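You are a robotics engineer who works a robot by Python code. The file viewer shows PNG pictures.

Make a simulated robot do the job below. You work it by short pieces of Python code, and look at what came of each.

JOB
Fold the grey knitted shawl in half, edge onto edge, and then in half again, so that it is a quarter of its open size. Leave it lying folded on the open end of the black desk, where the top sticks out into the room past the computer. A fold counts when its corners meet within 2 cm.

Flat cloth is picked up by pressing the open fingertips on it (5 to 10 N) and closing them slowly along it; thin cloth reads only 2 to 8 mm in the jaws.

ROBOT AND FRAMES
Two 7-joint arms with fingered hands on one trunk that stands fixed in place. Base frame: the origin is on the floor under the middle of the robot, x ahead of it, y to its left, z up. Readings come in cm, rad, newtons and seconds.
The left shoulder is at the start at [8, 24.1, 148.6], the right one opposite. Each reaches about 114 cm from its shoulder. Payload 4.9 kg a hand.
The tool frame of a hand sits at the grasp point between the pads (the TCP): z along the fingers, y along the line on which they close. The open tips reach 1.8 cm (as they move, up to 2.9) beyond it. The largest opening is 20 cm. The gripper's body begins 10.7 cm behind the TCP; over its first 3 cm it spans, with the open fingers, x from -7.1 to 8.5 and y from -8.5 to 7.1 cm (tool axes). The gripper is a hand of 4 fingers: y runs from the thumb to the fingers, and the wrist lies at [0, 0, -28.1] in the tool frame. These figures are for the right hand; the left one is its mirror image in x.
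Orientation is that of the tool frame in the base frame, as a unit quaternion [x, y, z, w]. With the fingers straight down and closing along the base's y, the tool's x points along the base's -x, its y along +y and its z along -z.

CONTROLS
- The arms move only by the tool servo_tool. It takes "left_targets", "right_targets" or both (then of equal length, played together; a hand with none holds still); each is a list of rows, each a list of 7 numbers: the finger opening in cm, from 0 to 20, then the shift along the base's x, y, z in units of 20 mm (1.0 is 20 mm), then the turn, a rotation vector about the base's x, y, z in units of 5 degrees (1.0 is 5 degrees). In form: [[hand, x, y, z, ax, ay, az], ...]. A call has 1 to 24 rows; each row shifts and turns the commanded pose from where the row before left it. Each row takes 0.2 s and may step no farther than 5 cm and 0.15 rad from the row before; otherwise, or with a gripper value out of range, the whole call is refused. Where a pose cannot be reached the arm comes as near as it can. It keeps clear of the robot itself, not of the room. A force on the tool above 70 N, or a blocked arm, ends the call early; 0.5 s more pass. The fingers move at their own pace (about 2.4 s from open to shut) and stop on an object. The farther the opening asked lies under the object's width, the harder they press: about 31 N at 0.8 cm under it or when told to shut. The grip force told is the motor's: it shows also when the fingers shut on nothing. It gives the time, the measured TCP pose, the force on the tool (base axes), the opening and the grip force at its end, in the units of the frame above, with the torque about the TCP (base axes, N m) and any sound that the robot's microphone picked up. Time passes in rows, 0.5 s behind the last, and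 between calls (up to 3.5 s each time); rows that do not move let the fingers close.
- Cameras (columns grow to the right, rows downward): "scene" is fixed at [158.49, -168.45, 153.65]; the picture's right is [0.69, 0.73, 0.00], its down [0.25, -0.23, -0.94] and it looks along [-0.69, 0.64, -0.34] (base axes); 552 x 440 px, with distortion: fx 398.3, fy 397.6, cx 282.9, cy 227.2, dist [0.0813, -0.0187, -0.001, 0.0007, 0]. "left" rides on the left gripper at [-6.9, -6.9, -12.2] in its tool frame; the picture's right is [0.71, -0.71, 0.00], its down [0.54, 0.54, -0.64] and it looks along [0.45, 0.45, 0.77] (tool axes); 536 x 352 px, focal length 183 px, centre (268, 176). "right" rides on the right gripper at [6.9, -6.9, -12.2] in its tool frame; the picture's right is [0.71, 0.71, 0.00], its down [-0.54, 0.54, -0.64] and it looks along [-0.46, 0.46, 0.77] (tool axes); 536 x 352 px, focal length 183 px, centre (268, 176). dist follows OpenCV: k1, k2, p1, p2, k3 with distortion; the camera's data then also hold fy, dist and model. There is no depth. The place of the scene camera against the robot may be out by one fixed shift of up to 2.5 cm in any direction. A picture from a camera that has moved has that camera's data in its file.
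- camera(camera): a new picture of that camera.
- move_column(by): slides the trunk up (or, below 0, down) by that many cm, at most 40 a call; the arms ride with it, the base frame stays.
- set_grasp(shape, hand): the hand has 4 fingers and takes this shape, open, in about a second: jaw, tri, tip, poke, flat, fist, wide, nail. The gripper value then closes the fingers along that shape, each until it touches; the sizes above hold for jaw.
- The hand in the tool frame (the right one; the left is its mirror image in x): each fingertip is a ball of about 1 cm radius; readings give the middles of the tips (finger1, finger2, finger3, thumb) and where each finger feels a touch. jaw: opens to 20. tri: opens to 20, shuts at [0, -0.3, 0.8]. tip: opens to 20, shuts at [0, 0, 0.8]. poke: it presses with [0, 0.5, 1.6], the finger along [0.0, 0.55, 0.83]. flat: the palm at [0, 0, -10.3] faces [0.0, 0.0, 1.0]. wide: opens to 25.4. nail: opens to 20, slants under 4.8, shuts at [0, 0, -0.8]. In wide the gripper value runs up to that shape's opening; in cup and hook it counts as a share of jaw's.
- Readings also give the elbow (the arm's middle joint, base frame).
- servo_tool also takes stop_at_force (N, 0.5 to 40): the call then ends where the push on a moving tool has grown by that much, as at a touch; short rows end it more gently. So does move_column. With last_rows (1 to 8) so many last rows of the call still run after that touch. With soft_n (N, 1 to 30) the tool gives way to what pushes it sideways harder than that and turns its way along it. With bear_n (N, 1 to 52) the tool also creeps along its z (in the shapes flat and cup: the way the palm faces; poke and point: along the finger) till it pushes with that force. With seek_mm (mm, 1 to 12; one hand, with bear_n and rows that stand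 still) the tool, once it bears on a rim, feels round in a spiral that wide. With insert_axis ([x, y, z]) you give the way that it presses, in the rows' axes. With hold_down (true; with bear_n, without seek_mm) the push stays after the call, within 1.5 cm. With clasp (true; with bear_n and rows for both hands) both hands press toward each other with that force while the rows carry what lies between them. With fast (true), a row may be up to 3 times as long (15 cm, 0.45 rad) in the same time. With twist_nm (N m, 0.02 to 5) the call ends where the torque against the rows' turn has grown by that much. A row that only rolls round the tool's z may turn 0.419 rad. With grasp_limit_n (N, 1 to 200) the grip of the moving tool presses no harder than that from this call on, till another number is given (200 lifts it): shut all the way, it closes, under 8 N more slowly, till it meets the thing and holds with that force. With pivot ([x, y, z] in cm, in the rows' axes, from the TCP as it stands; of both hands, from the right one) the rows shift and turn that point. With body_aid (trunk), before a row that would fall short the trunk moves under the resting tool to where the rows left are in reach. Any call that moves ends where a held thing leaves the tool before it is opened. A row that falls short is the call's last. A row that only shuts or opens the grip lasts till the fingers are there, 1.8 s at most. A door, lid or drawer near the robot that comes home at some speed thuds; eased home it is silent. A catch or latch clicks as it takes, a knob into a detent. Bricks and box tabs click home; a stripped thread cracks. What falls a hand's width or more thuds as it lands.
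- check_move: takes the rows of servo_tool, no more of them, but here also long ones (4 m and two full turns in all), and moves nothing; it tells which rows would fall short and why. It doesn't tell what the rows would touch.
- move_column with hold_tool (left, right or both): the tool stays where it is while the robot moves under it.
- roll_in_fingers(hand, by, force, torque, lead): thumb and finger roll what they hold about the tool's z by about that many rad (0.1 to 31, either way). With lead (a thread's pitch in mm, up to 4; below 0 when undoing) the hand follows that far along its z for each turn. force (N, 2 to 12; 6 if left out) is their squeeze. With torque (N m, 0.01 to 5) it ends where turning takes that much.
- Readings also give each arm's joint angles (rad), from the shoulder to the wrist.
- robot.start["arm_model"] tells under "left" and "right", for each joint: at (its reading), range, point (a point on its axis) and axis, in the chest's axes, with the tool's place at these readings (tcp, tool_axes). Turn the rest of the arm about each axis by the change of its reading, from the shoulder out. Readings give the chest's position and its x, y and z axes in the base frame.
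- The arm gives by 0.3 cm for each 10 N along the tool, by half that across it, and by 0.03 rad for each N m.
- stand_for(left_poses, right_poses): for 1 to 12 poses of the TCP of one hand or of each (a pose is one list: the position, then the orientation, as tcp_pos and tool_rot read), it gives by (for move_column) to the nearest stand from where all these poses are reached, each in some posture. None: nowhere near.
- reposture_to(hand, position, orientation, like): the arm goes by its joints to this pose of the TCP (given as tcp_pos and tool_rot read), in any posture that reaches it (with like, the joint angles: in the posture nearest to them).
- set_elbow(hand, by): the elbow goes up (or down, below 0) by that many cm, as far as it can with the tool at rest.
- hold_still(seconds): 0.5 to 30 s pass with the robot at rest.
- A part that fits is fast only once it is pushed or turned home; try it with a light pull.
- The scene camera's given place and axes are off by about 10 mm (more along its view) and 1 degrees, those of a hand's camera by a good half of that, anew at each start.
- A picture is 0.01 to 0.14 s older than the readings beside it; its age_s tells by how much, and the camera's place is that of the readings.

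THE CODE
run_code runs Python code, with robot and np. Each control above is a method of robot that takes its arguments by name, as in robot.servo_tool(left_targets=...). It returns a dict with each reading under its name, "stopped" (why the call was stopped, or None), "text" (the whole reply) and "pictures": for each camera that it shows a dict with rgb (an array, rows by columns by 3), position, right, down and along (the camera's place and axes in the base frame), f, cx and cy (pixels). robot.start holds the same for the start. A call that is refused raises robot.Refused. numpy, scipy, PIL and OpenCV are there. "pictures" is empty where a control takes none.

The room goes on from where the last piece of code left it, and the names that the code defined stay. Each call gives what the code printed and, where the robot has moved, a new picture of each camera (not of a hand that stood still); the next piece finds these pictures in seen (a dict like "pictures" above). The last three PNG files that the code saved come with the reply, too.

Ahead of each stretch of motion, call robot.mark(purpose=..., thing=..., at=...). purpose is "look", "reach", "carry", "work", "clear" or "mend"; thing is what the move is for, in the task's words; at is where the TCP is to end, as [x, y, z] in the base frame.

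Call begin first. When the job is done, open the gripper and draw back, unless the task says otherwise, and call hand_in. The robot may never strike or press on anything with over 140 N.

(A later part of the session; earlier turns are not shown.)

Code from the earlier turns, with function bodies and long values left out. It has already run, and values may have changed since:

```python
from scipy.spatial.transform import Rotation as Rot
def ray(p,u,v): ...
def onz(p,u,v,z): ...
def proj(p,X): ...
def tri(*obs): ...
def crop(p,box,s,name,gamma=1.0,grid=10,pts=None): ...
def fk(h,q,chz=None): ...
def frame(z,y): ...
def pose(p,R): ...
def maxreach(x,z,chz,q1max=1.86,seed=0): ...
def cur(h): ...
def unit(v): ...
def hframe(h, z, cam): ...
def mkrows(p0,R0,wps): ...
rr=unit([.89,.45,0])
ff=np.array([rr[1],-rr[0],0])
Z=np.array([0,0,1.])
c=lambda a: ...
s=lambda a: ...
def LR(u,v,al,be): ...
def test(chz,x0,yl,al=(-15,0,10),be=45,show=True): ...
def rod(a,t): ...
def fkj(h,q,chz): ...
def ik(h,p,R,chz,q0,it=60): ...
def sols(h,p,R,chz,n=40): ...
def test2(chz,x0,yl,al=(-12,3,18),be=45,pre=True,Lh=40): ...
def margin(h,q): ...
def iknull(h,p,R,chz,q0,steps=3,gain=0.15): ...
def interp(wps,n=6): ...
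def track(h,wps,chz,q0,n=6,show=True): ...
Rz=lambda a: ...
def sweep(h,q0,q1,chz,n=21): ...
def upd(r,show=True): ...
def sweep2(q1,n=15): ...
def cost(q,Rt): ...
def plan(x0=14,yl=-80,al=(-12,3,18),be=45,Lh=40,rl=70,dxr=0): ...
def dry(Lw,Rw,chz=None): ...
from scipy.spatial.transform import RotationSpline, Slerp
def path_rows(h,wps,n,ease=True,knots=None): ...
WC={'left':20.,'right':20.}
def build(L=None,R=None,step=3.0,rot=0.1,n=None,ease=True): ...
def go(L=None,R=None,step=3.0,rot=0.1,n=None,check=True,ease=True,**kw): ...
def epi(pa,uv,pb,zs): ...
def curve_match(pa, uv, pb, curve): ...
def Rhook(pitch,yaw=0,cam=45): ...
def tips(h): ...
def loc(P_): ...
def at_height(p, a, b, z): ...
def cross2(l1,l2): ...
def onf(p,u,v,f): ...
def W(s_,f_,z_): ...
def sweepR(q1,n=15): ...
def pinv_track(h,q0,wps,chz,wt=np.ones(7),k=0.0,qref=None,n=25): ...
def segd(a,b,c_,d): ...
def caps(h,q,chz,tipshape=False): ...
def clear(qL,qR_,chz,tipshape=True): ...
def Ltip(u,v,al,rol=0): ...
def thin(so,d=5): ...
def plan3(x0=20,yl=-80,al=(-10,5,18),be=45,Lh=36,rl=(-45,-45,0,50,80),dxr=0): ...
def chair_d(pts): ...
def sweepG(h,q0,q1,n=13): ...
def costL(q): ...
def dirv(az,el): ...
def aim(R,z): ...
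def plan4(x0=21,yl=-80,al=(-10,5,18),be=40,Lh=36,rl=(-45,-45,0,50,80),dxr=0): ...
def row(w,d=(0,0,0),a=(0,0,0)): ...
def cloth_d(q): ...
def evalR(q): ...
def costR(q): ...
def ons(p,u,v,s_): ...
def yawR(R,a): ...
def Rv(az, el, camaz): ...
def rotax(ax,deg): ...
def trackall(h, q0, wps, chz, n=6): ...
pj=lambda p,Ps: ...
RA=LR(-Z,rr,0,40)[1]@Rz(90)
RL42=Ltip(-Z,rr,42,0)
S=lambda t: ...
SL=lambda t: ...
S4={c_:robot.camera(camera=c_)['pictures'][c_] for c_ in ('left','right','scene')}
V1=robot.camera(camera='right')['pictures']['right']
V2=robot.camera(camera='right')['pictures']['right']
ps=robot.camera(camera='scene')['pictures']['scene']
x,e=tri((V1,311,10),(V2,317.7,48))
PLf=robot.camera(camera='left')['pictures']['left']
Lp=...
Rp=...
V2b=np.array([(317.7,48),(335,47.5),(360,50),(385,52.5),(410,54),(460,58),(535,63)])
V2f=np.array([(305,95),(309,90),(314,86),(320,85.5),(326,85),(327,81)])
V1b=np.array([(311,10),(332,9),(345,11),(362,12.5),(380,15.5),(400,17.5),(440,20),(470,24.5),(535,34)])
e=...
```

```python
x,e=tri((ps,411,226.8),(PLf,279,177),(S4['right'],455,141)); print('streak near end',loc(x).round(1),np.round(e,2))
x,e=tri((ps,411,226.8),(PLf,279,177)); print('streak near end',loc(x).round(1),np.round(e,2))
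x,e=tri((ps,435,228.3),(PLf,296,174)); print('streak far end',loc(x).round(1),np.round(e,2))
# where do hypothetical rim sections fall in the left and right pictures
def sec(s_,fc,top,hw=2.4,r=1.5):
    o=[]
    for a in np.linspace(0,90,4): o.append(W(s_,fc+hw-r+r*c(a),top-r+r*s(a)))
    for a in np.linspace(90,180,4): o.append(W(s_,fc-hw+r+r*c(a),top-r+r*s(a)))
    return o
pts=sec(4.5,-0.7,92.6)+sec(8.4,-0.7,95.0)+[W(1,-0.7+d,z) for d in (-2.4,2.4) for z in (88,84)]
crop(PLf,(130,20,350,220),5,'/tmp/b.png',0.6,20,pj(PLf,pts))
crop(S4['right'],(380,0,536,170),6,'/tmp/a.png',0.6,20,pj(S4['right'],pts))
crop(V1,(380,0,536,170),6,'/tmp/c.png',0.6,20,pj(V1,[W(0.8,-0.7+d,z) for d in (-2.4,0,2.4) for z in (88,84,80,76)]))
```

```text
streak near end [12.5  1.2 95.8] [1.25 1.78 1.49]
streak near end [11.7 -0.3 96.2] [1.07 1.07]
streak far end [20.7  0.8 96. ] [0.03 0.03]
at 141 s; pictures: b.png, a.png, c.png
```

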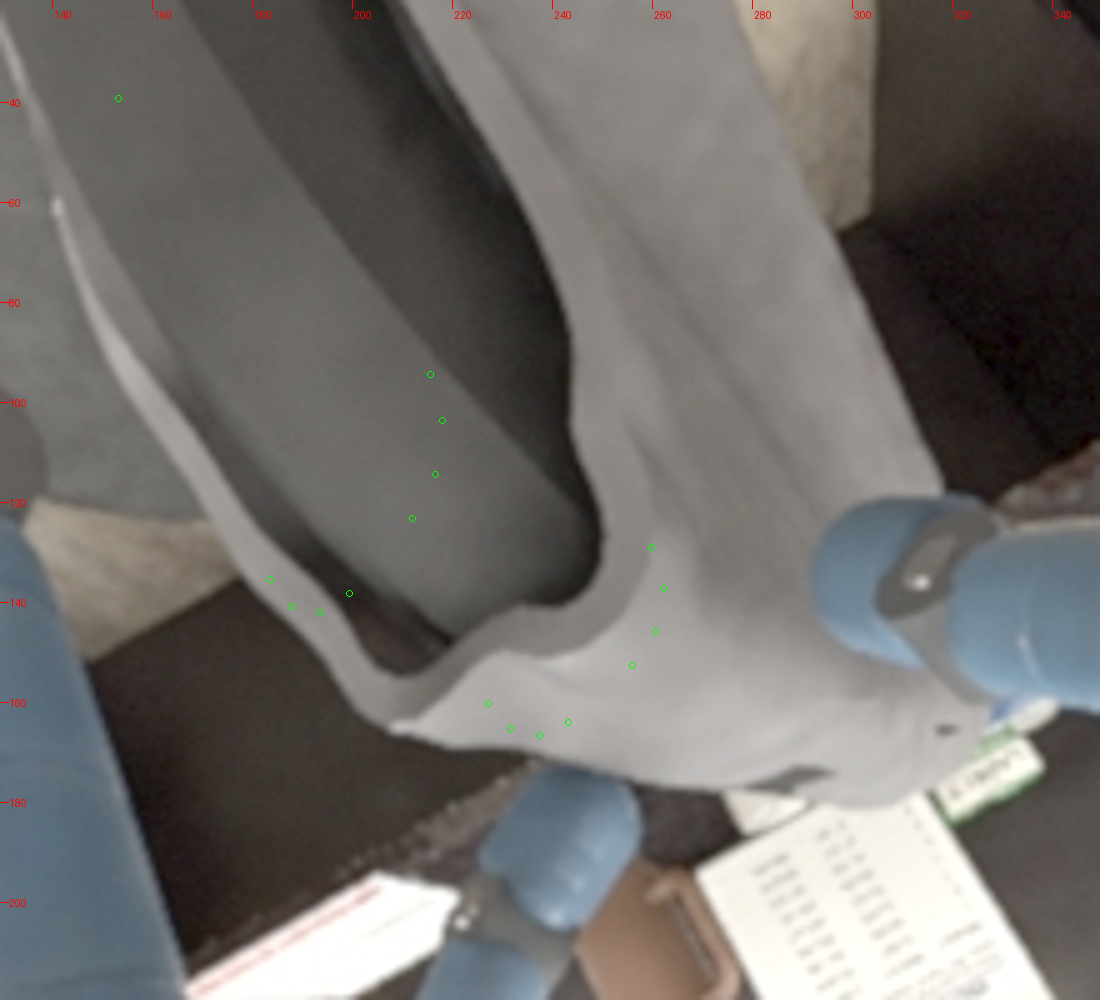

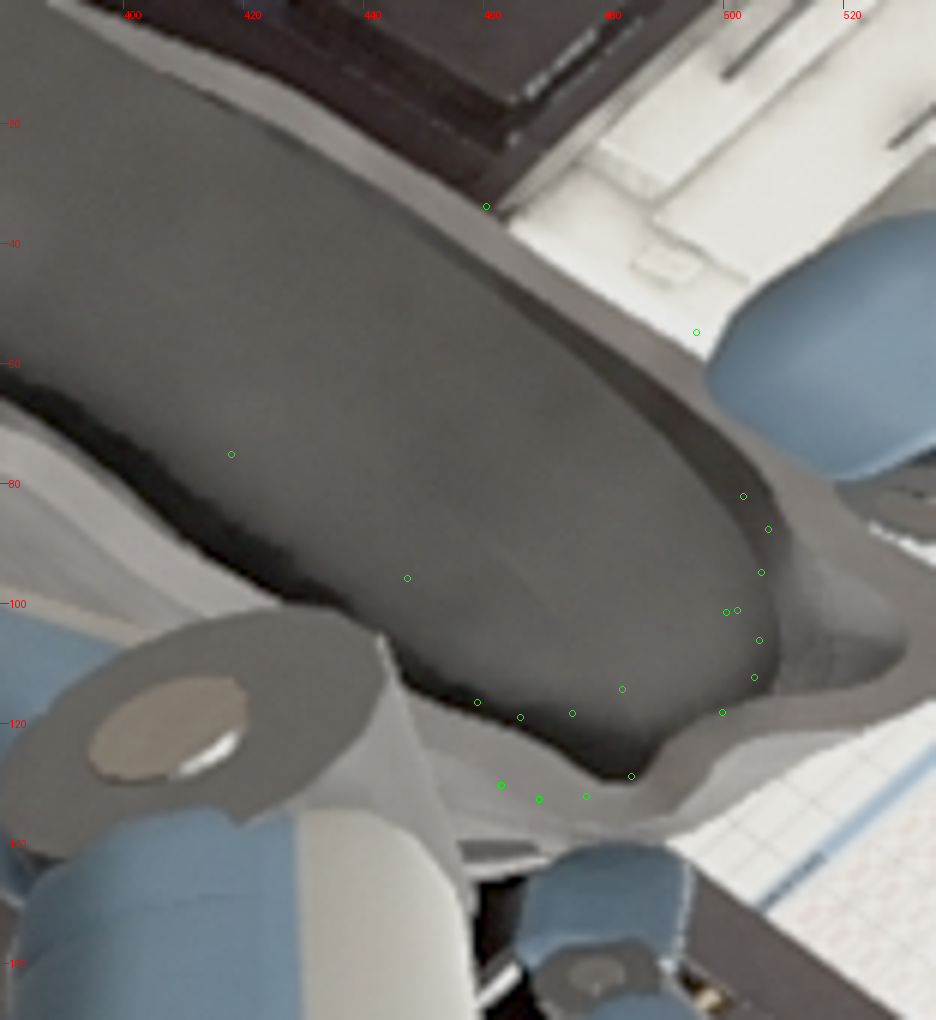

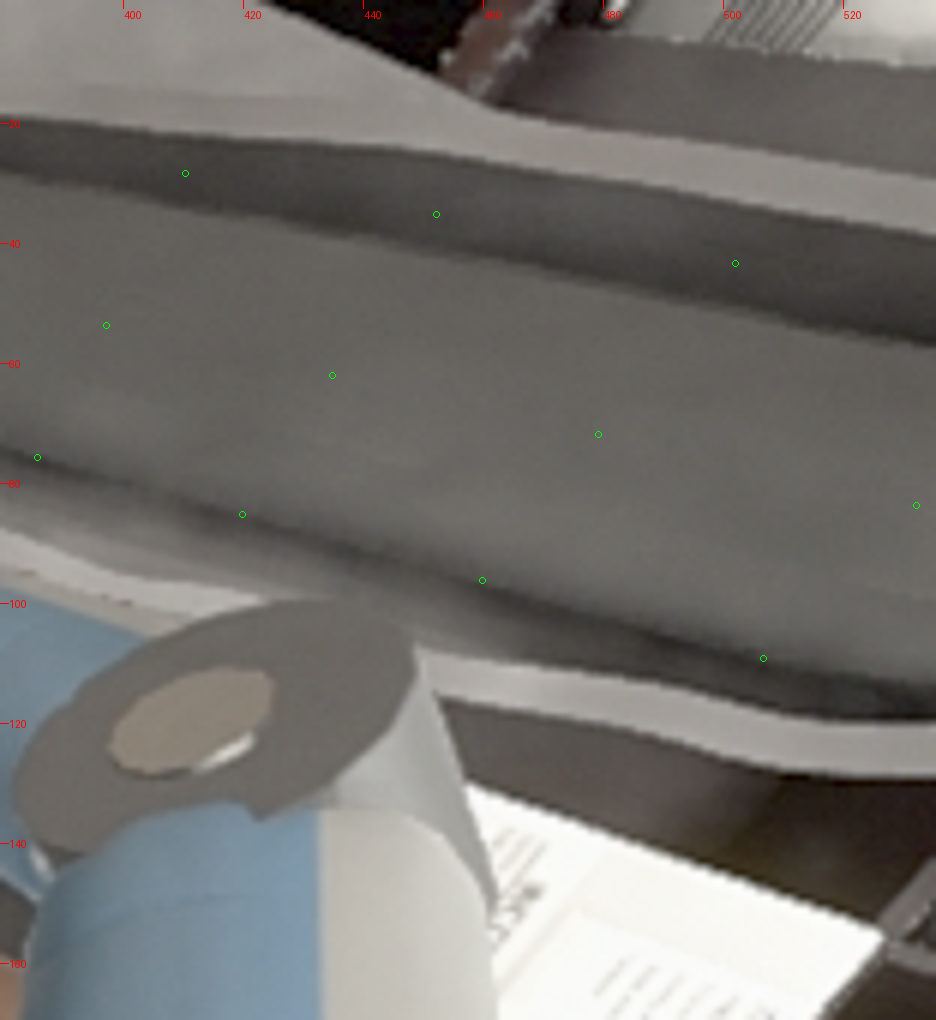

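```python
RLp=rotax(rr,-8)@RL42
robot.mark(purpose='reach',thing='middle of the near edge of the grey knitted shawl',at=[float(x) for x in W(8.2,-1.05,95.3)])
pL,RL=cur('left')
dn=unit(rr*0.2-Z+ff*0.14)
p1=W(7.8,-1.3,97.2)
sll=Slerp([0,1],Rot.from_matrix([RL,RLp]))
wps=[(pL+(p1-pL)*t,sll(t).as_matrix(),5.2) for t in (.25,.5,.75,1)]+[(p1+dn*0.3*k,RLp,5.2) for k in range(1,11)]
r=robot.servo_tool(left_targets=mkrows(pL,RL,wps),stop_at_force=3); upd(r); print(loc(cur('left')[0]),[loc(t).round(1) for t in tips('left')])
PLf=robot.camera(camera='left')['pictures']['left']; crop(PLf,(130,20,350,220),5,'/tmp/b.png',0.7,20)
```

```text
t 144.9 stopped None chest [0.36, -0.44, 120.04]
  left [74.77, -17.34, 94.26] F [-0.3, -0.3, -0.1] w 5.27 g 0.0 q [-1.206, 0.883, 0.682, 1.529, -1.061, -1.548, -0.845] elb [23.2, -9.2, 94.42]
  right [50.36, -32.37, 69.98] F [0.1, -0.7, 0.6] w 11.93 g 0.1 q [1.508, 1.525, -2.532, 2.295, -0.461, -0.492, 2.405] elb [13.02, -68.38, 114.44]
   left joints allow a turn about the tool's z of : [2.269, -3.84]
[ 8.41 -0.97 94.26] [array([-3. ,  0.4, 85.5]), array([ 9. ,  2.7, 94.1]), array([ 18.3,  -2.5, 104.8]), array([ 8.9, -4.4, 93.2])]
at 145 s; pictures: scene, left, b.png
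```

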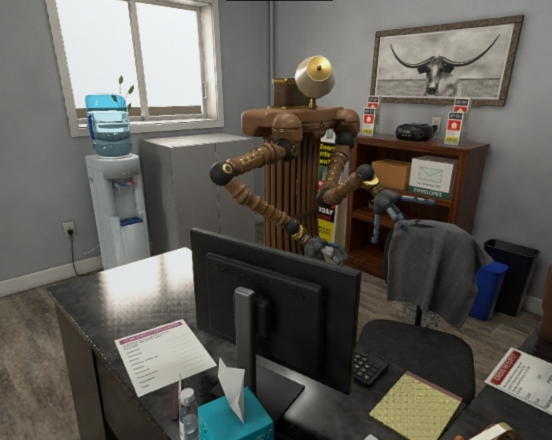

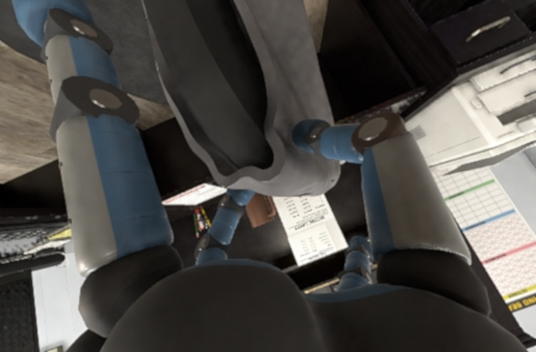

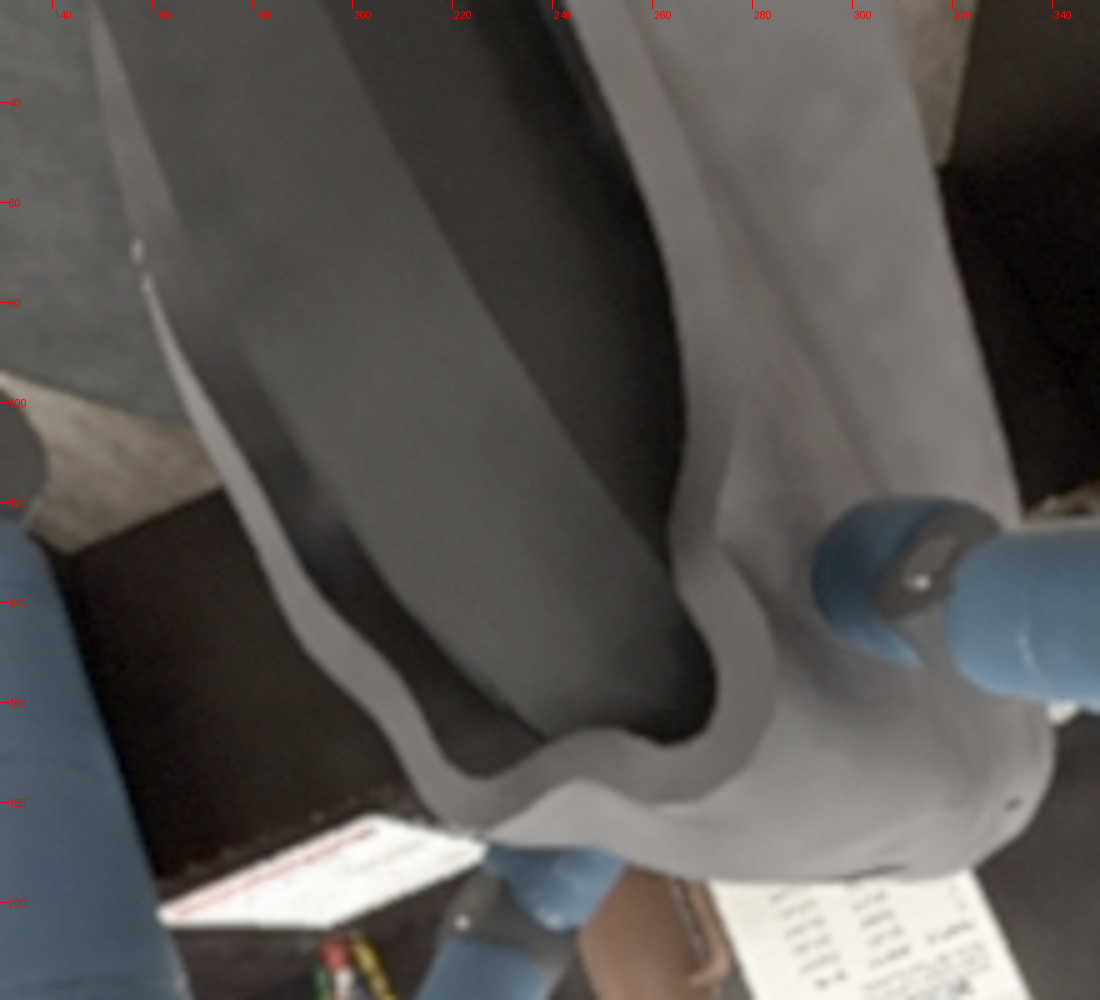

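```python
V3=robot.camera(camera='right')['pictures']['right']; crop(V3,(290,20,410,120),9,'/tmp/b.png',0.7,10)
ps=robot.camera(camera='scene')['pictures']['scene']; crop(ps,(370,205,450,315),9,'/tmp/c.png',0.7,10)
print(pj(V3,[W(4.96,3.46,58.88)]),pj(V2,[W(4.96,3.46,58.88)]),pj(V3,[W(8.9,-4.46,57.95)]),pj(V2,[W(8.9,-4.46,57.95)]))
```

```text
[[305.76  97.52]] [[305.82  97.45]] [[317.75  48.17]] [[317.76  48.05]]
at 146 s; pictures: b.png, c.png
```

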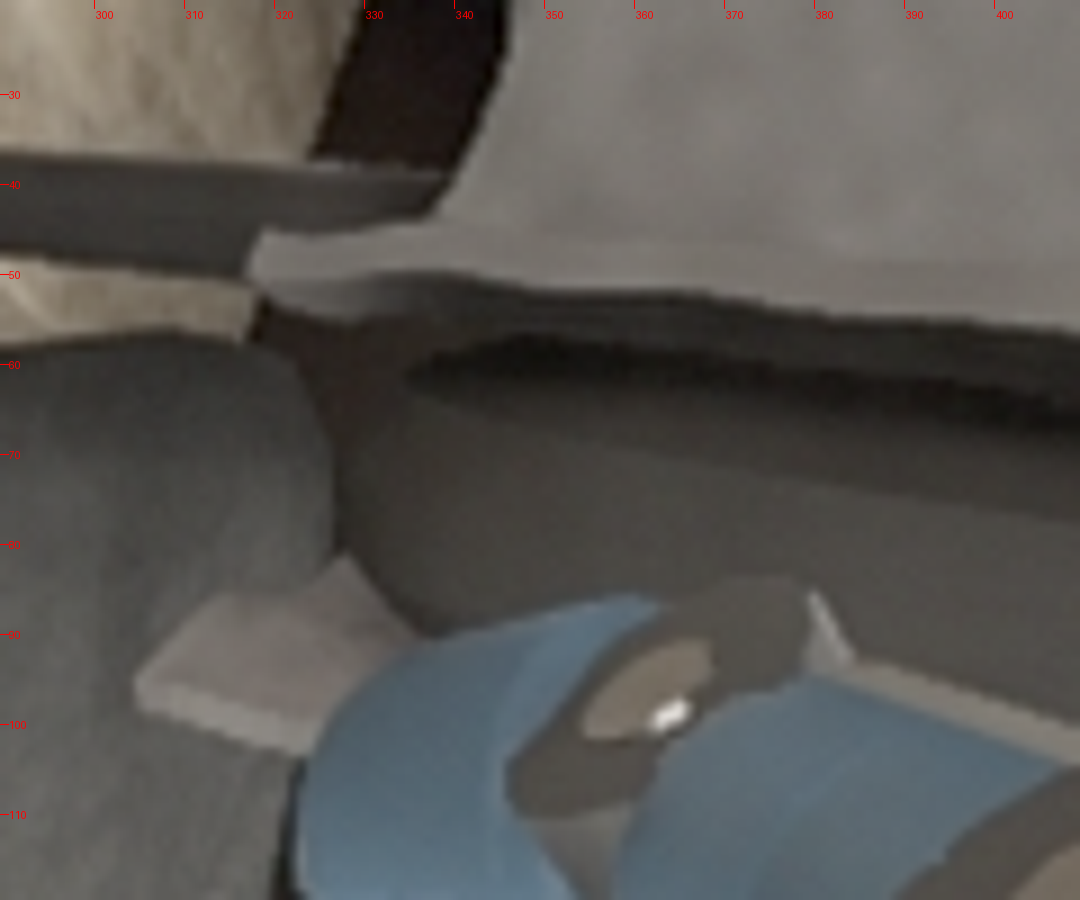

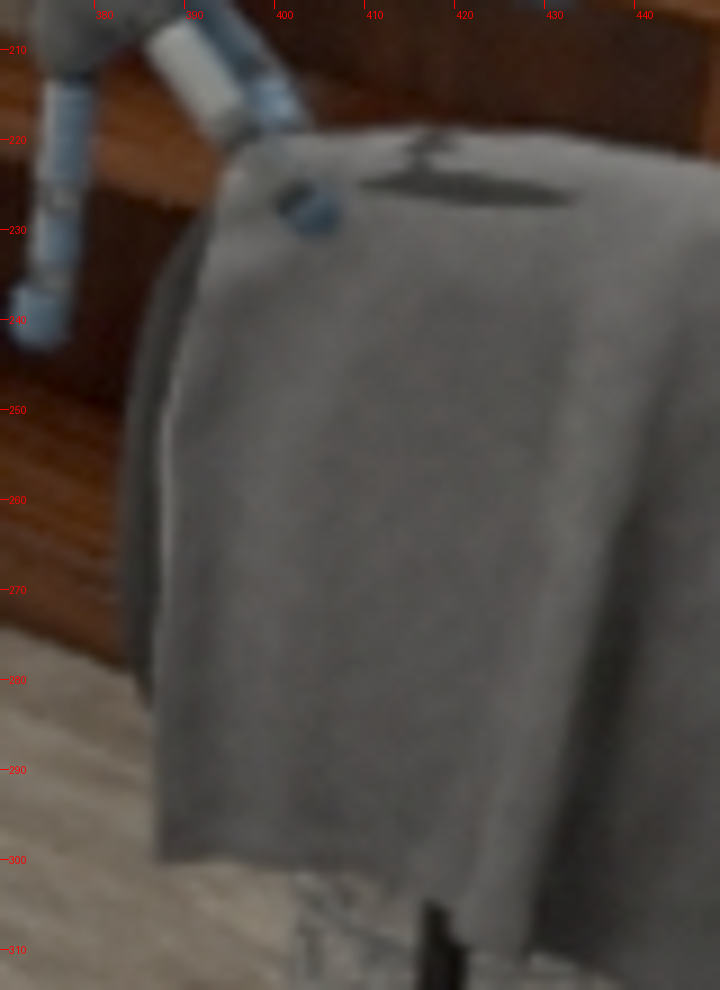

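```python
robot.mark(purpose='work',thing='middle of the near edge of the grey knitted shawl',at=[float(x) for x in W(7.7,-0.75,97)])
pL,RL=cur('left')
r=robot.servo_tool(left_targets=[row(0)]*3,grasp_limit_n=6); WC['left']=0; upd(r); print(loc(cur('left')[0]),[loc(t).round(1) for t in tips('left')],r.get('left_touch'))
```

```text
t 146.7 stopped None chest [0.32, -0.43, 120.04]
  left [74.81, -17.43, 94.38] F [-1.9, -0.6, 1.3] w 3.94 g 6.3 q [-1.206, 0.885, 0.682, 1.531, -1.063, -1.55, -0.846] elb [23.2, -9.2, 94.42]
  right [50.36, -32.37, 69.98] F [0.9, -0.1, 0.0] w 11.93 g 0.1 q [1.508, 1.525, -2.532, 2.295, -0.461, -0.492, 2.405] elb [13.02, -68.38, 114.44]
   left_mean force : [-1.35, 0.15, 0.89]
   right_mean force : [0.05, 0.0, -0.08]
   left joints allow a turn about the tool's z of : [2.269, -3.84]
[ 8.41 -0.87 94.38] [array([-2.2,  0.3, 85.7]), array([ 9. ,  2.4, 94.3]), array([ 18.2,  -2.4, 104.1]), array([ 9. , -4. , 93.3])] None
at 147 s; pictures: scene, left
```

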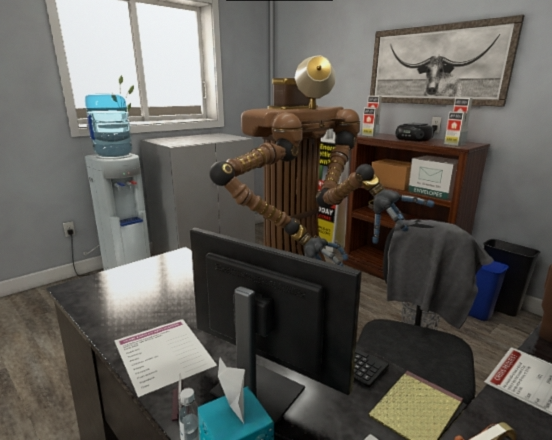

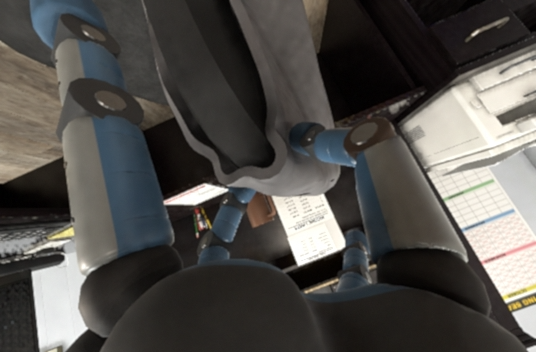

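```python
pL,RL=cur('left'); sll=Slerp([0,1],Rot.from_matrix([RL,RL42])); l0=loc(pL)
wps=[(W(l0[0],l0[1]+0.07*t,l0[2]+0.5*t),sll(t).as_matrix(),0) for t in (.25,.5,.75,1)]
wps+=[(W(l0[0]-0.03*k,-0.8,l0[2]+0.5+0.2*k),RL42,0) for k in range(1,11)]+[(W(l0[0]-0.3,-0.8,l0[2]+2.5),RL42,0)]*2
r=robot.servo_tool(left_targets=mkrows(pL,RL,wps),grasp_limit_n=9); upd(r); print(loc(cur('left')[0]),[loc(t).round(1) for t in tips('left')])
PLf=robot.camera(camera='left')['pictures']['left']; crop(PLf,(130,20,350,220),5,'/tmp/b.png',0.7,20)
```

```text
t 150.3 stopped None chest [0.36, -0.48, 120.1]
  left [74.57, -17.49, 96.88] F [1.4, -2.4, 1.5] w 3.27 g 8.9 q [-1.18, 0.958, 0.648, 1.443, -1.155, -1.625, -0.918] elb [25.11, -10.7, 97.36]
  right [50.36, -32.37, 69.99] F [-0.3, -0.3, -0.5] w 11.93 g 0.1 q [1.508, 1.524, -2.534, 2.295, -0.461, -0.494, 2.403] elb [13.02, -68.38, 114.44]
   left_mean force : [0.58, -2.44, 1.12]
   right_mean force : [-0.23, -0.15, 0.35]
   left joints allow a turn about the tool's z of : [2.269, -3.84]
[ 8.17 -0.92 96.88] [array([ 0.1, -1. , 88.7]), array([ 8.5,  1.2, 96.5]), array([ 17.2,  -1. , 104.2]), array([ 8.5, -2.8, 96.5])]
at 151 s; pictures: scene, left, b.png
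```

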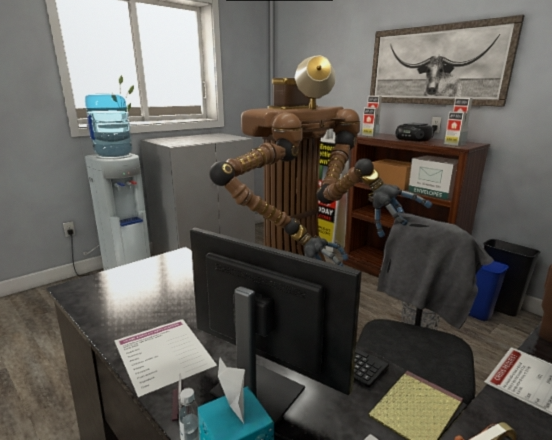

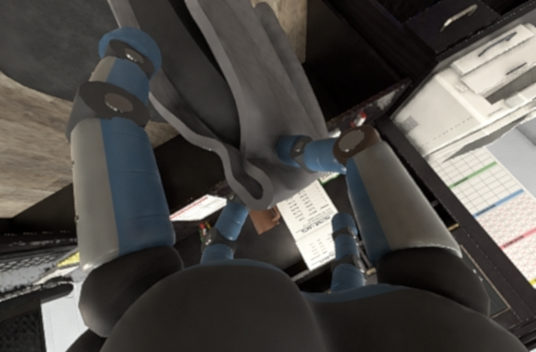

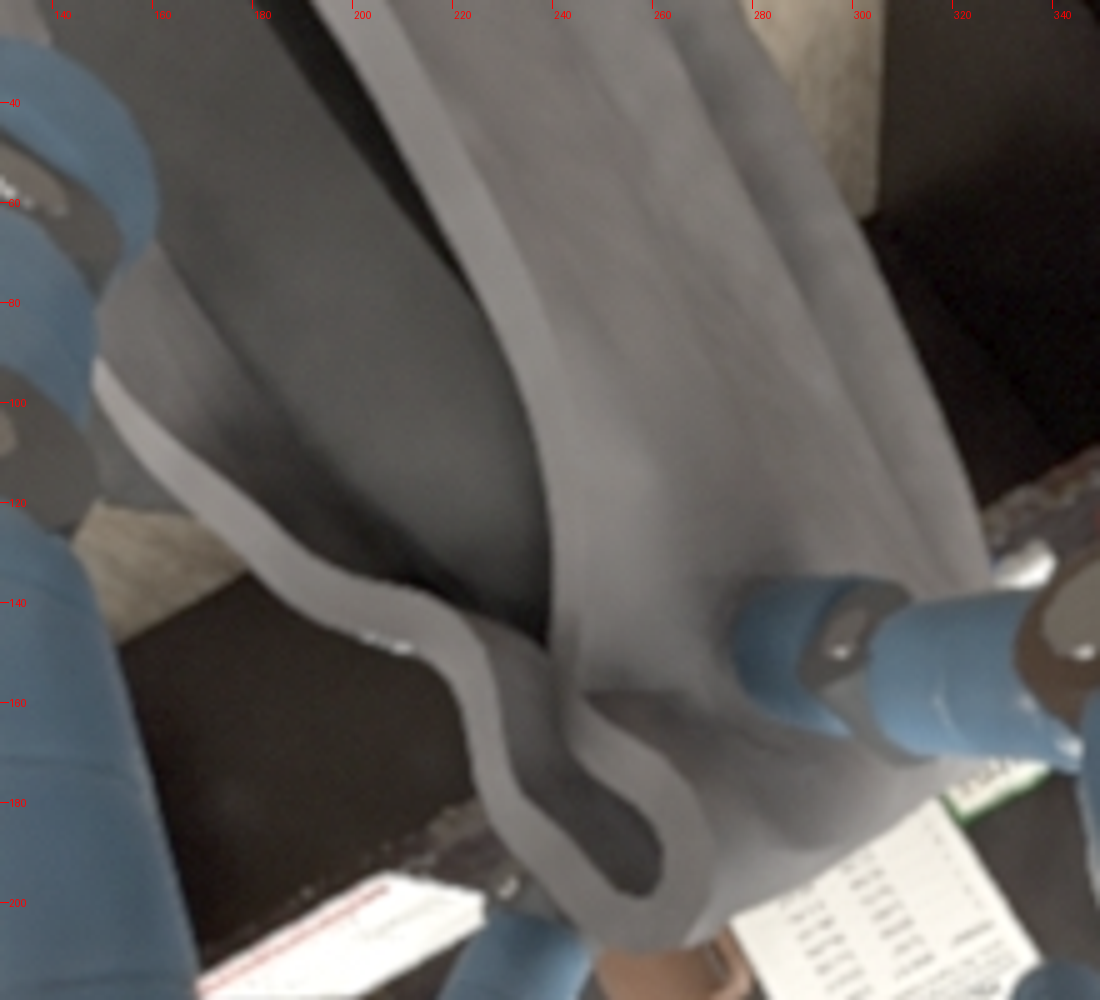

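```python
r=robot.servo_tool(left_targets=[row(0,(0,0,0.05))]+[row(0,(0,0,0.12))]*3+[row(0)]*3,grasp_limit_n=200); upd(r); print(loc(cur('left')[0]),[loc(t).round(1) for t in tips('left')])
PLf=robot.camera(camera='left')['pictures']['left']; crop(PLf,(130,20,350,220),5,'/tmp/b.png',0.7,20)
```

```text
t 152.6 stopped None chest [0.31, -0.43, 120.1]
  left [74.55, -17.49, 97.23] F [-2.2, 1.1, 2.2] w 1.98 g 31.2 q [-1.178, 0.962, 0.644, 1.447, -1.157, -1.63, -0.923] elb [24.77, -10.7, 97.54]
  right [50.34, -32.38, 69.99] F [-0.4, -0.3, -1.0] w 11.93 g 0.1 q [1.508, 1.524, -2.532, 2.293, -0.461, -0.492, 2.403] elb [12.86, -68.4, 114.72]
   left_mean force : [-1.12, 0.02, 1.65]
   right_mean force : [0.14, 0.2, -0.01]
   left joints allow a turn about the tool's z of : [2.443, -3.84]
[ 8.15 -0.93 97.23] [array([-0.1, -1. , 89.1]), array([ 8.5,  0.3, 97. ]), array([ 17.1,  -0.9, 104.5]), array([ 8.3, -1.9, 97.1])]
at 153 s; pictures: scene, left, b.png
```

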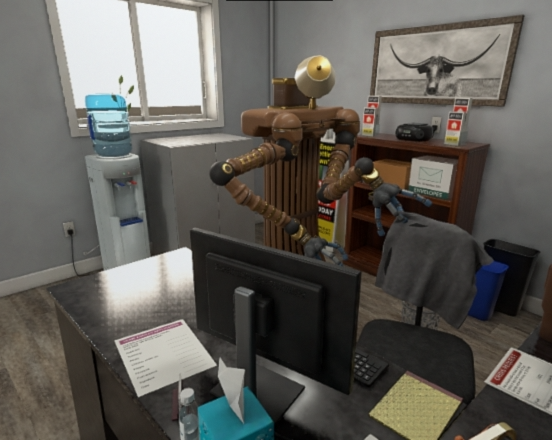

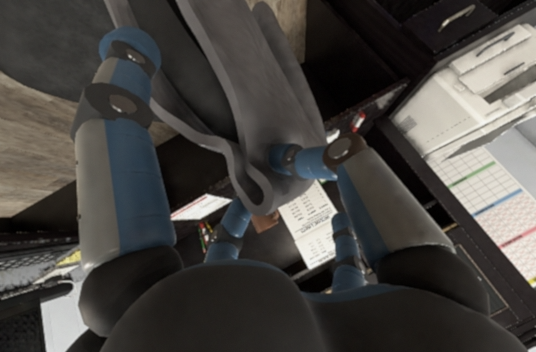

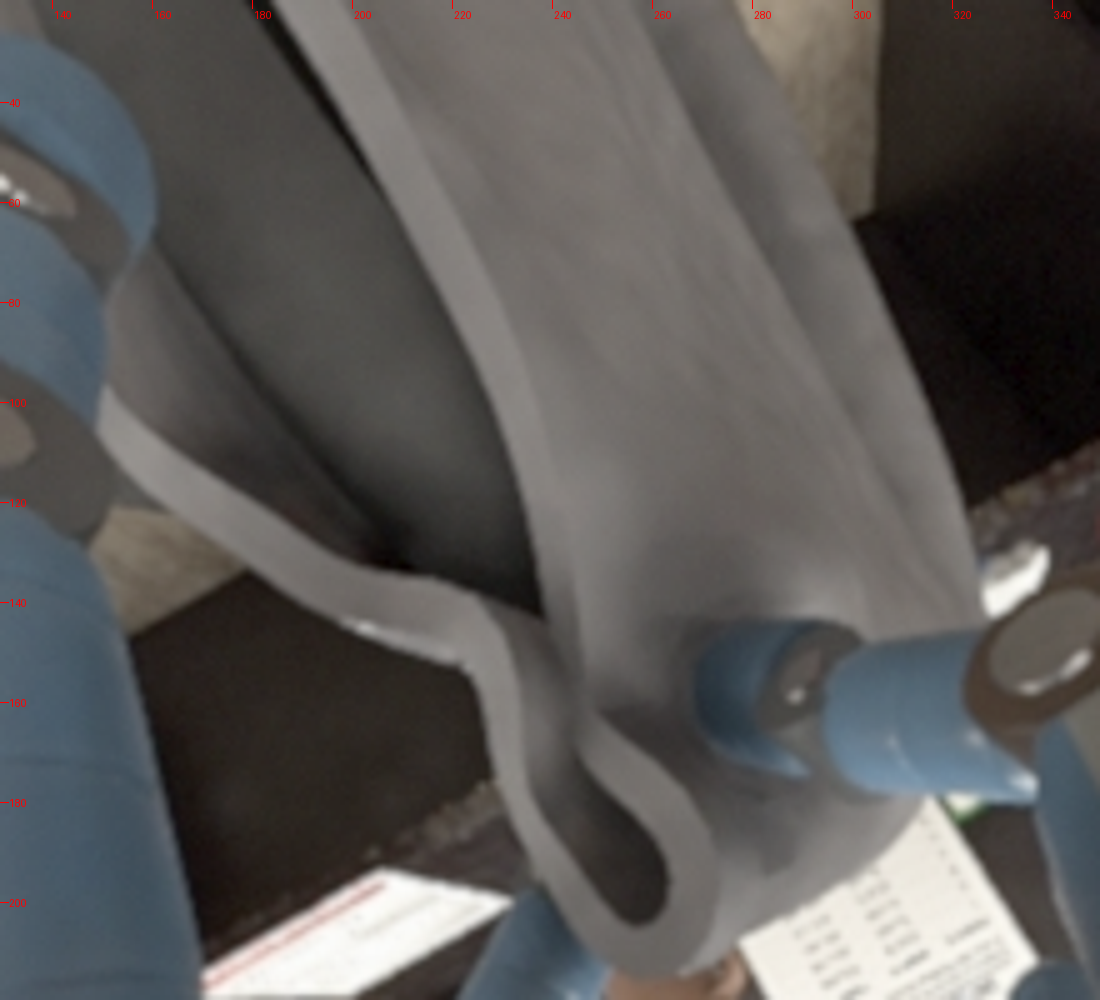

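```python
robot.mark(purpose='carry',thing='grey knitted shawl',at=[float(x) for x in W(-8.5,-0.3,102)])
r=go(L=[(W(6.5,-0.8,100.3),RL42,0),(W(-1,-0.6,102),RL42,0),(W(-8.5,-0.3,102),RL42,0)],n=18)
V4=robot.camera(camera='right')['pictures']['right']; crop(V4,(0,0,536,352),2,'/tmp/a.png',0.7,20)
ps=robot.camera(camera='scene')['pictures']['scene']; crop(ps,(320,160,500,340),5,'/tmp/c.png',0.7,10)
```

```text
t 157.4 stopped None chest [0.16, -0.58, 120.14]
  left [60.03, -25.6, 102.08] F [0.0, 0.1, -1.3] w 1.98 g 31.4 q [-1.436, 0.99, 0.635, 1.541, -1.332, -1.782, -0.862] elb [15.53, -14.43, 98.32]
  right [50.36, -32.38, 69.98] F [0.8, 0.3, -0.3] w 11.93 g 0.1 q [1.506, 1.525, -2.532, 2.295, -0.459, -0.494, 2.403] elb [13.11, -68.64, 114.73]
   left joints allow a turn about the tool's z of : [2.094, -3.84]
at 158 s; pictures: scene, left, a.png, c.png
```

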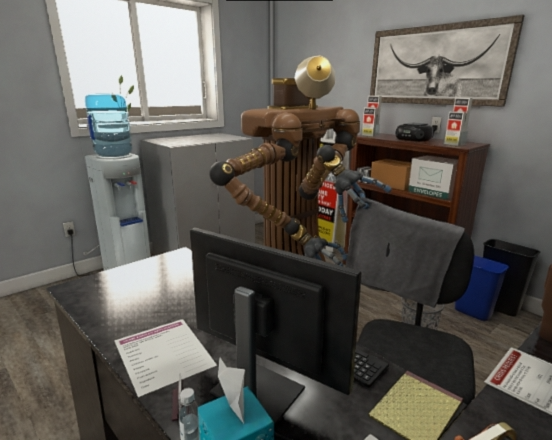

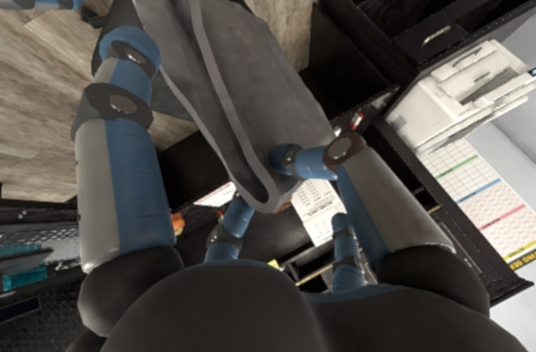

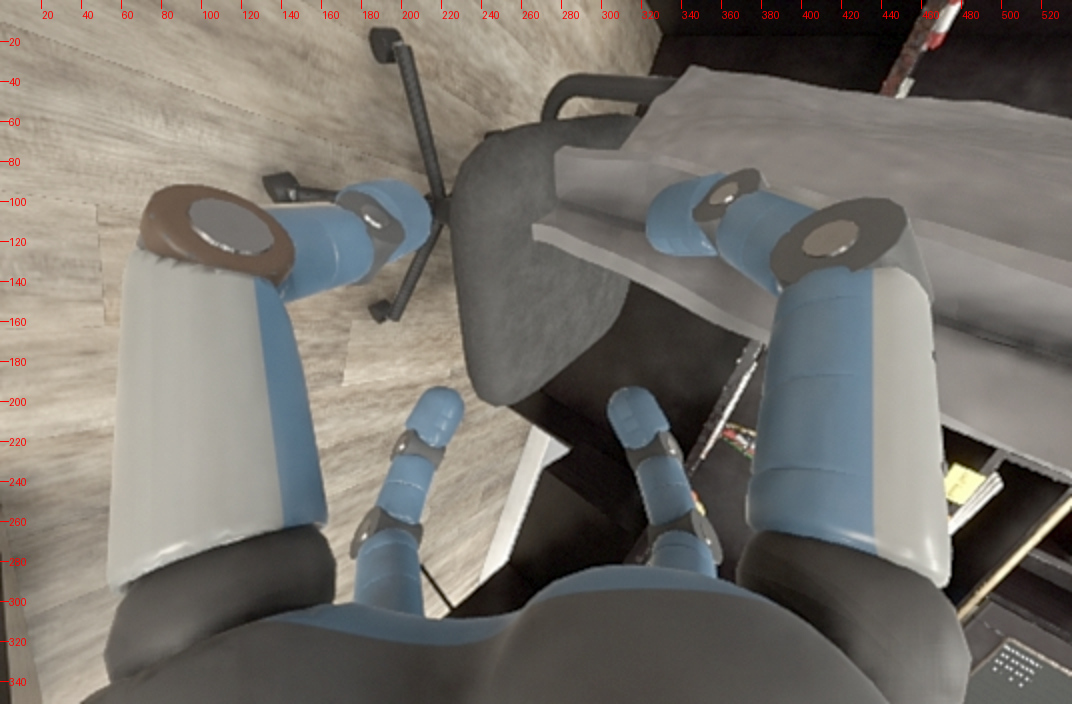

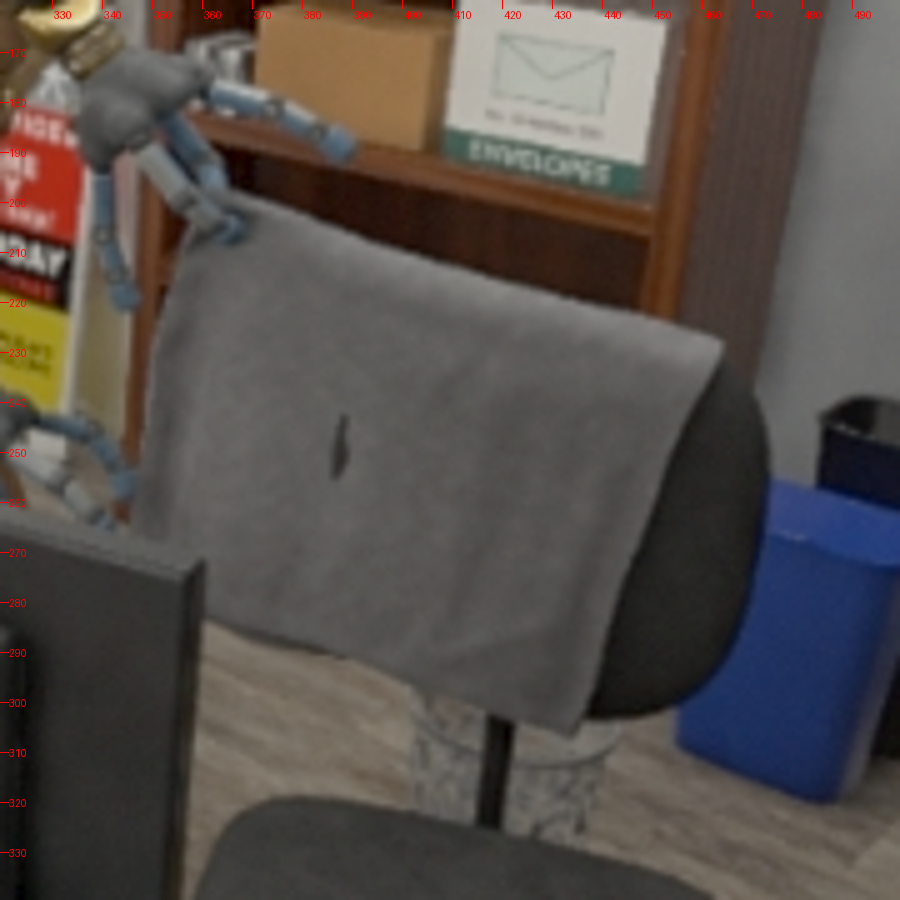

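```python
PLf=robot.camera(camera='left')['pictures']['left']
crop(V4,(255,55,375,155),9,'/tmp/a.png',0.7,10); crop(PLf,(110,0,310,220),5,'/tmp/b.png',0.6,20); crop(V4,(400,40,536,240),5,'/tmp/c.png',0.7,10)
for nm,uv in (('A2',(277.5,77)),('A1',(266,115))):
    print(nm,[loc(ons(V4,*uv,s_)).round(1) for s_ in (-14,-12,-10,-8,-6)])
for uv in [(346,262),(349,240),(352,220),(357,205)]: print(loc(onf(ps,uv[0]+1,uv[1]+1.8,2)).round(1))
```

```text
A2 [array([-14. ,  -4.1,  66. ]), array([-12. ,  -3.6,  64.5]), array([-10. ,  -3.1,  63. ]), array([-8. , -2.5, 61.5]), array([-6. , -2. , 59.9])]
A1 [array([-14. ,   0. ,  64.5]), array([-12. ,   1.1,  62.8]), array([-10. ,   2.1,  61.1]), array([-8. ,  3.2, 59.4]), array([-6. ,  4.2, 57.7])]
[-14.8   2.   74.4]
[-14.    2.   85.6]
[-13.2   2.   95.3]
[-11.5   2.  102.5]
at 159 s; pictures: a.png, b.png, c.png
```

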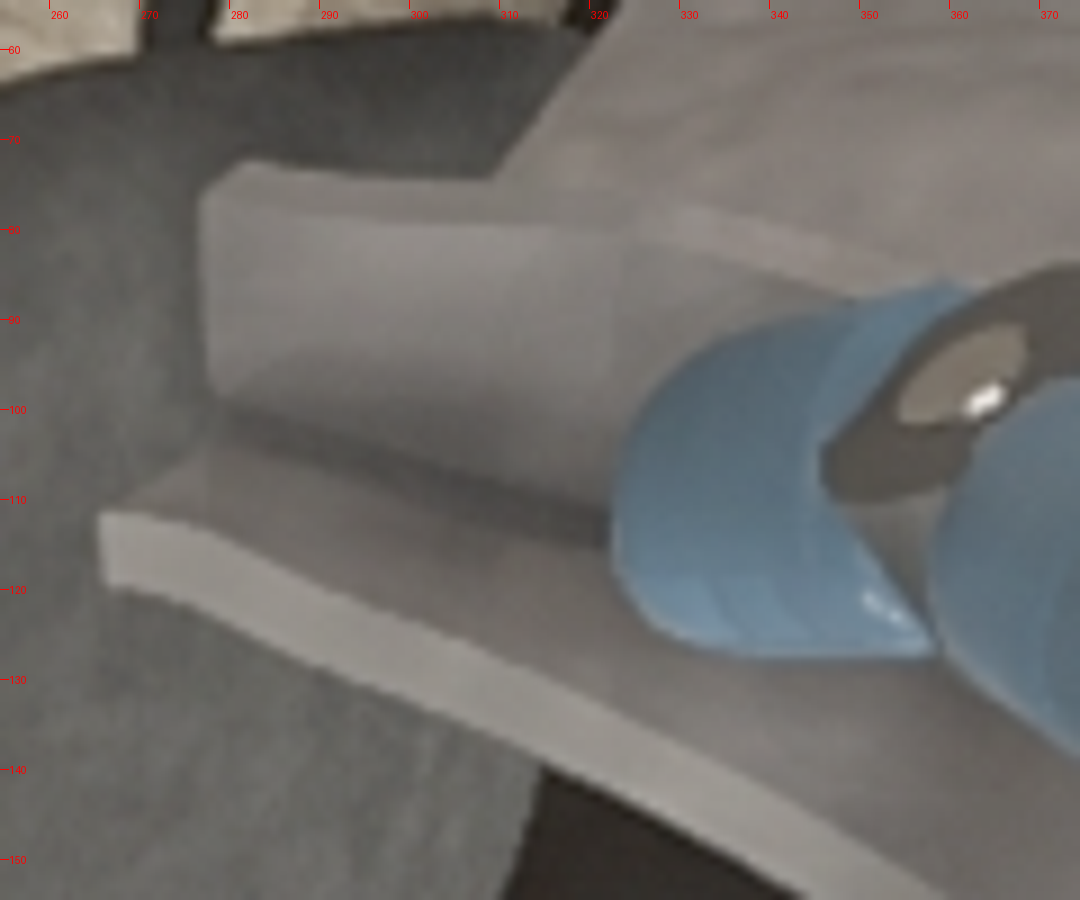

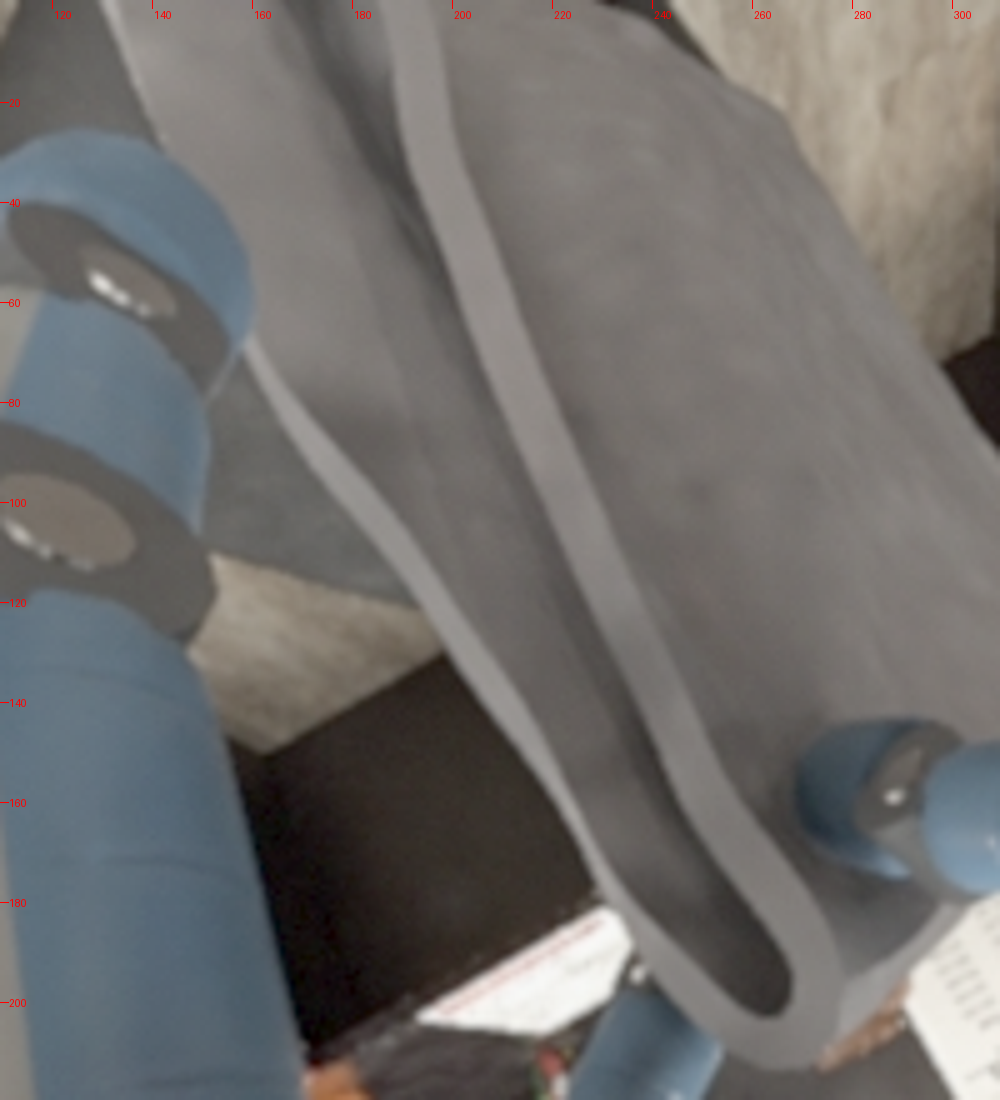

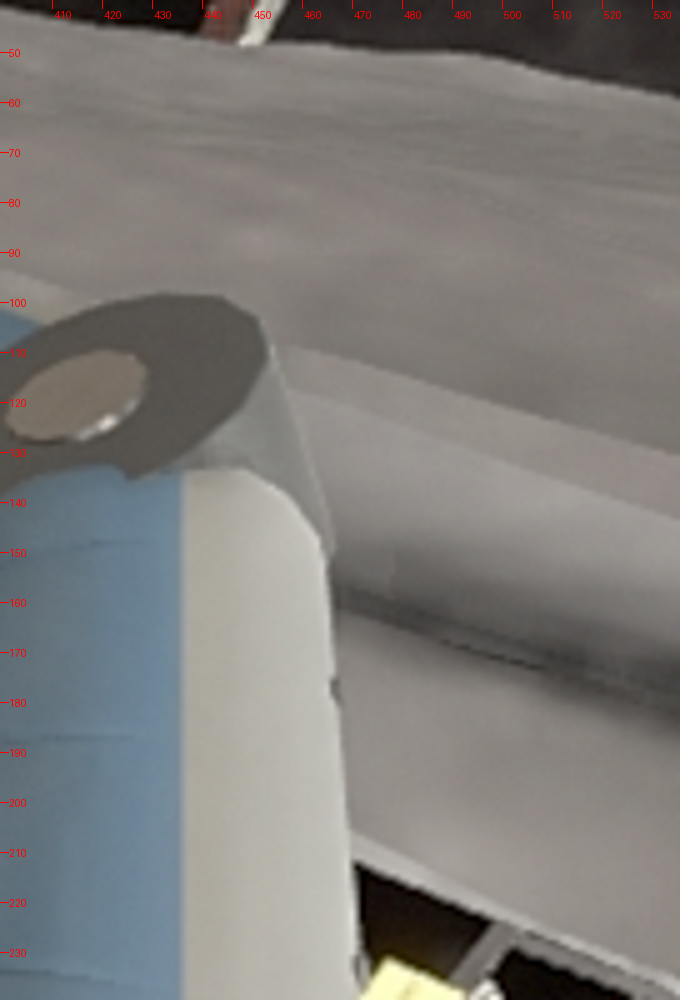

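```python
fe=np.array([(266,115),(280,119),(310,134),(350,154),(380,166),(470,208),(536,240)]); be_=np.array([(279,75),(310,77),(330,80),(360,89),(400,98),(460,114),(536,138)])
for uv in [(131,0),(142,27),(159,68),(175,92)]:
    X_,e,q=curve_match(PLf,uv,V4,fe); print('front',loc(X_).round(1),round(e,2),q.round(0))
for uv in [(191,0),(194,20),(200,45),(212,75)]:
    X_,e,q=curve_match(PLf,uv,V4,be_); print('back',loc(X_).round(1),round(e,2),q.round(0))
for uv in [(346,262),(347.5,250),(349,240)]:
    X_,e,q=curve_match(ps,(uv[0]+1,uv[1]+1.8),V4,fe); print('front sc',loc(X_).round(1),round(e,2),q.round(0))
print([loc(t).round(1) for t in tips('right')])
for nm,cv,ss in (('f',fe,(-15.5,-14.5)),('b',be_,(-14.5,-13))):
    for uv in cv: print(nm,[loc(ons(V4,*uv,s_)).round(1) for s_ in ss])
```

```text
front [-10.9   3.   74.8] 0.0 [358. 157.]
front [-10.8   3.4  79.4] 0.03 [405. 177.]
front [-9.9  4.5 84.3] 0.0 [462. 204.]
front [-7.8  5.9 85.6] 0.03 [470. 208.]
back [-7.5 -2.3 79. ] 0.01 [438. 108.]
back [-9.4 -2.1 84.7] 0.01 [536. 138.]
back [-7.8 -1.1 85.3] 0.53 [536. 138.]
back [-5.2  0.2 86.3] 1.06 [536. 138.]
front sc [-15.1   0.2  73.5] 0.05 [335. 147.]
front sc [-14.6   1.2  80.2] 0.0 [421. 185.]
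front sc [-14.    2.2  85.7] 0.01 [512. 228.]
[array([-16.4,  -3.4,  73.1]), array([-16.5,   6.3,  73.2]), array([-22.7,   6.3,  65.7]), array([-22.6,  -3.5,  65.7])]
f [array([-15.5,  -0.8,  65.8]), array([-14.5,  -0.3,  64.9])]
f [array([-15.5,  -0.8,  67.6]), array([-14.5,  -0.3,  66.9])]
f [array([-15.5,  -0.4,  71. ]), array([-14.5,   0.2,  70.6])]
f [array([-15.5,   0.2,  74.9]), array([-14.5,   0.8,  74.7])]
f [array([-15.5,   0.3,  77.2]), array([-14.5,   0.9,  77.2])]
f [array([-15.5,   0.9,  82.9]), array([-14.5,   1.6,  83.2])]
f [array([-15.5,   1.4,  86. ]), array([-14.5,   2. ,  86.6])]
b [array([-14.5,  -4.4,  66.6]), array([-13. ,  -4. ,  65.4])]
b [array([-14.5,  -4.7,  69.7]), array([-13. ,  -4.3,  68.9])]
b [array([-14.5,  -4.7,  71.5]), array([-13. ,  -4.4,  70.9])]
b [array([-14.5,  -4.5,  73.9]), array([-13. ,  -4.1,  73.5])]
b [array([-14.5,  -4.3,  76.5]), array([-13. ,  -4. ,  76.4])]
b [array([-14.5,  -4.1,  79.7]), array([-13. ,  -3.7,  79.9])]
b [array([-14.5,  -3.7,  82.9]), array([-13. ,  -3.2,  83.4])]
at 159 s; pictures: none, as the robot has not moved
```

```python
robot.mark(purpose='reach',thing='near corners of the grey knitted shawl',at=[float(x) for x in W(-12,-2.3,68.7)])
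r=go(R=[(W(-21.3,-2.3,73.2),RA,13)],n=6)
V5=robot.camera(camera='right')['pictures']['right']; crop(V5,(230,70,350,170),9,'/tmp/a.png',0.7,10)
print(loc(V5['position']),loc(V4['position']))
```

```text
t 160.5 stopped None chest [0.26, -0.43, 119.85]
  left [60.0, -25.59, 102.1] F [-0.2, -0.6, -1.1] w 1.98 g 30.9 q [-1.436, 0.993, 0.634, 1.541, -1.333, -1.784, -0.864] elb [15.65, -14.33, 98.35]
  right [47.67, -29.68, 73.37] F [-0.2, -0.6, -0.1] w 12.86 g 0.0 q [1.496, 1.581, -2.553, 2.429, -0.44, -0.59, 2.395] elb [13.47, -68.73, 116.4]
   right joints allow a turn about the tool's z of : [1.571, -5.411]
[-30.92 -11.81  81.26] [-29.58  -8.22  77.82]
at 161 s; pictures: scene, right, a.png
```

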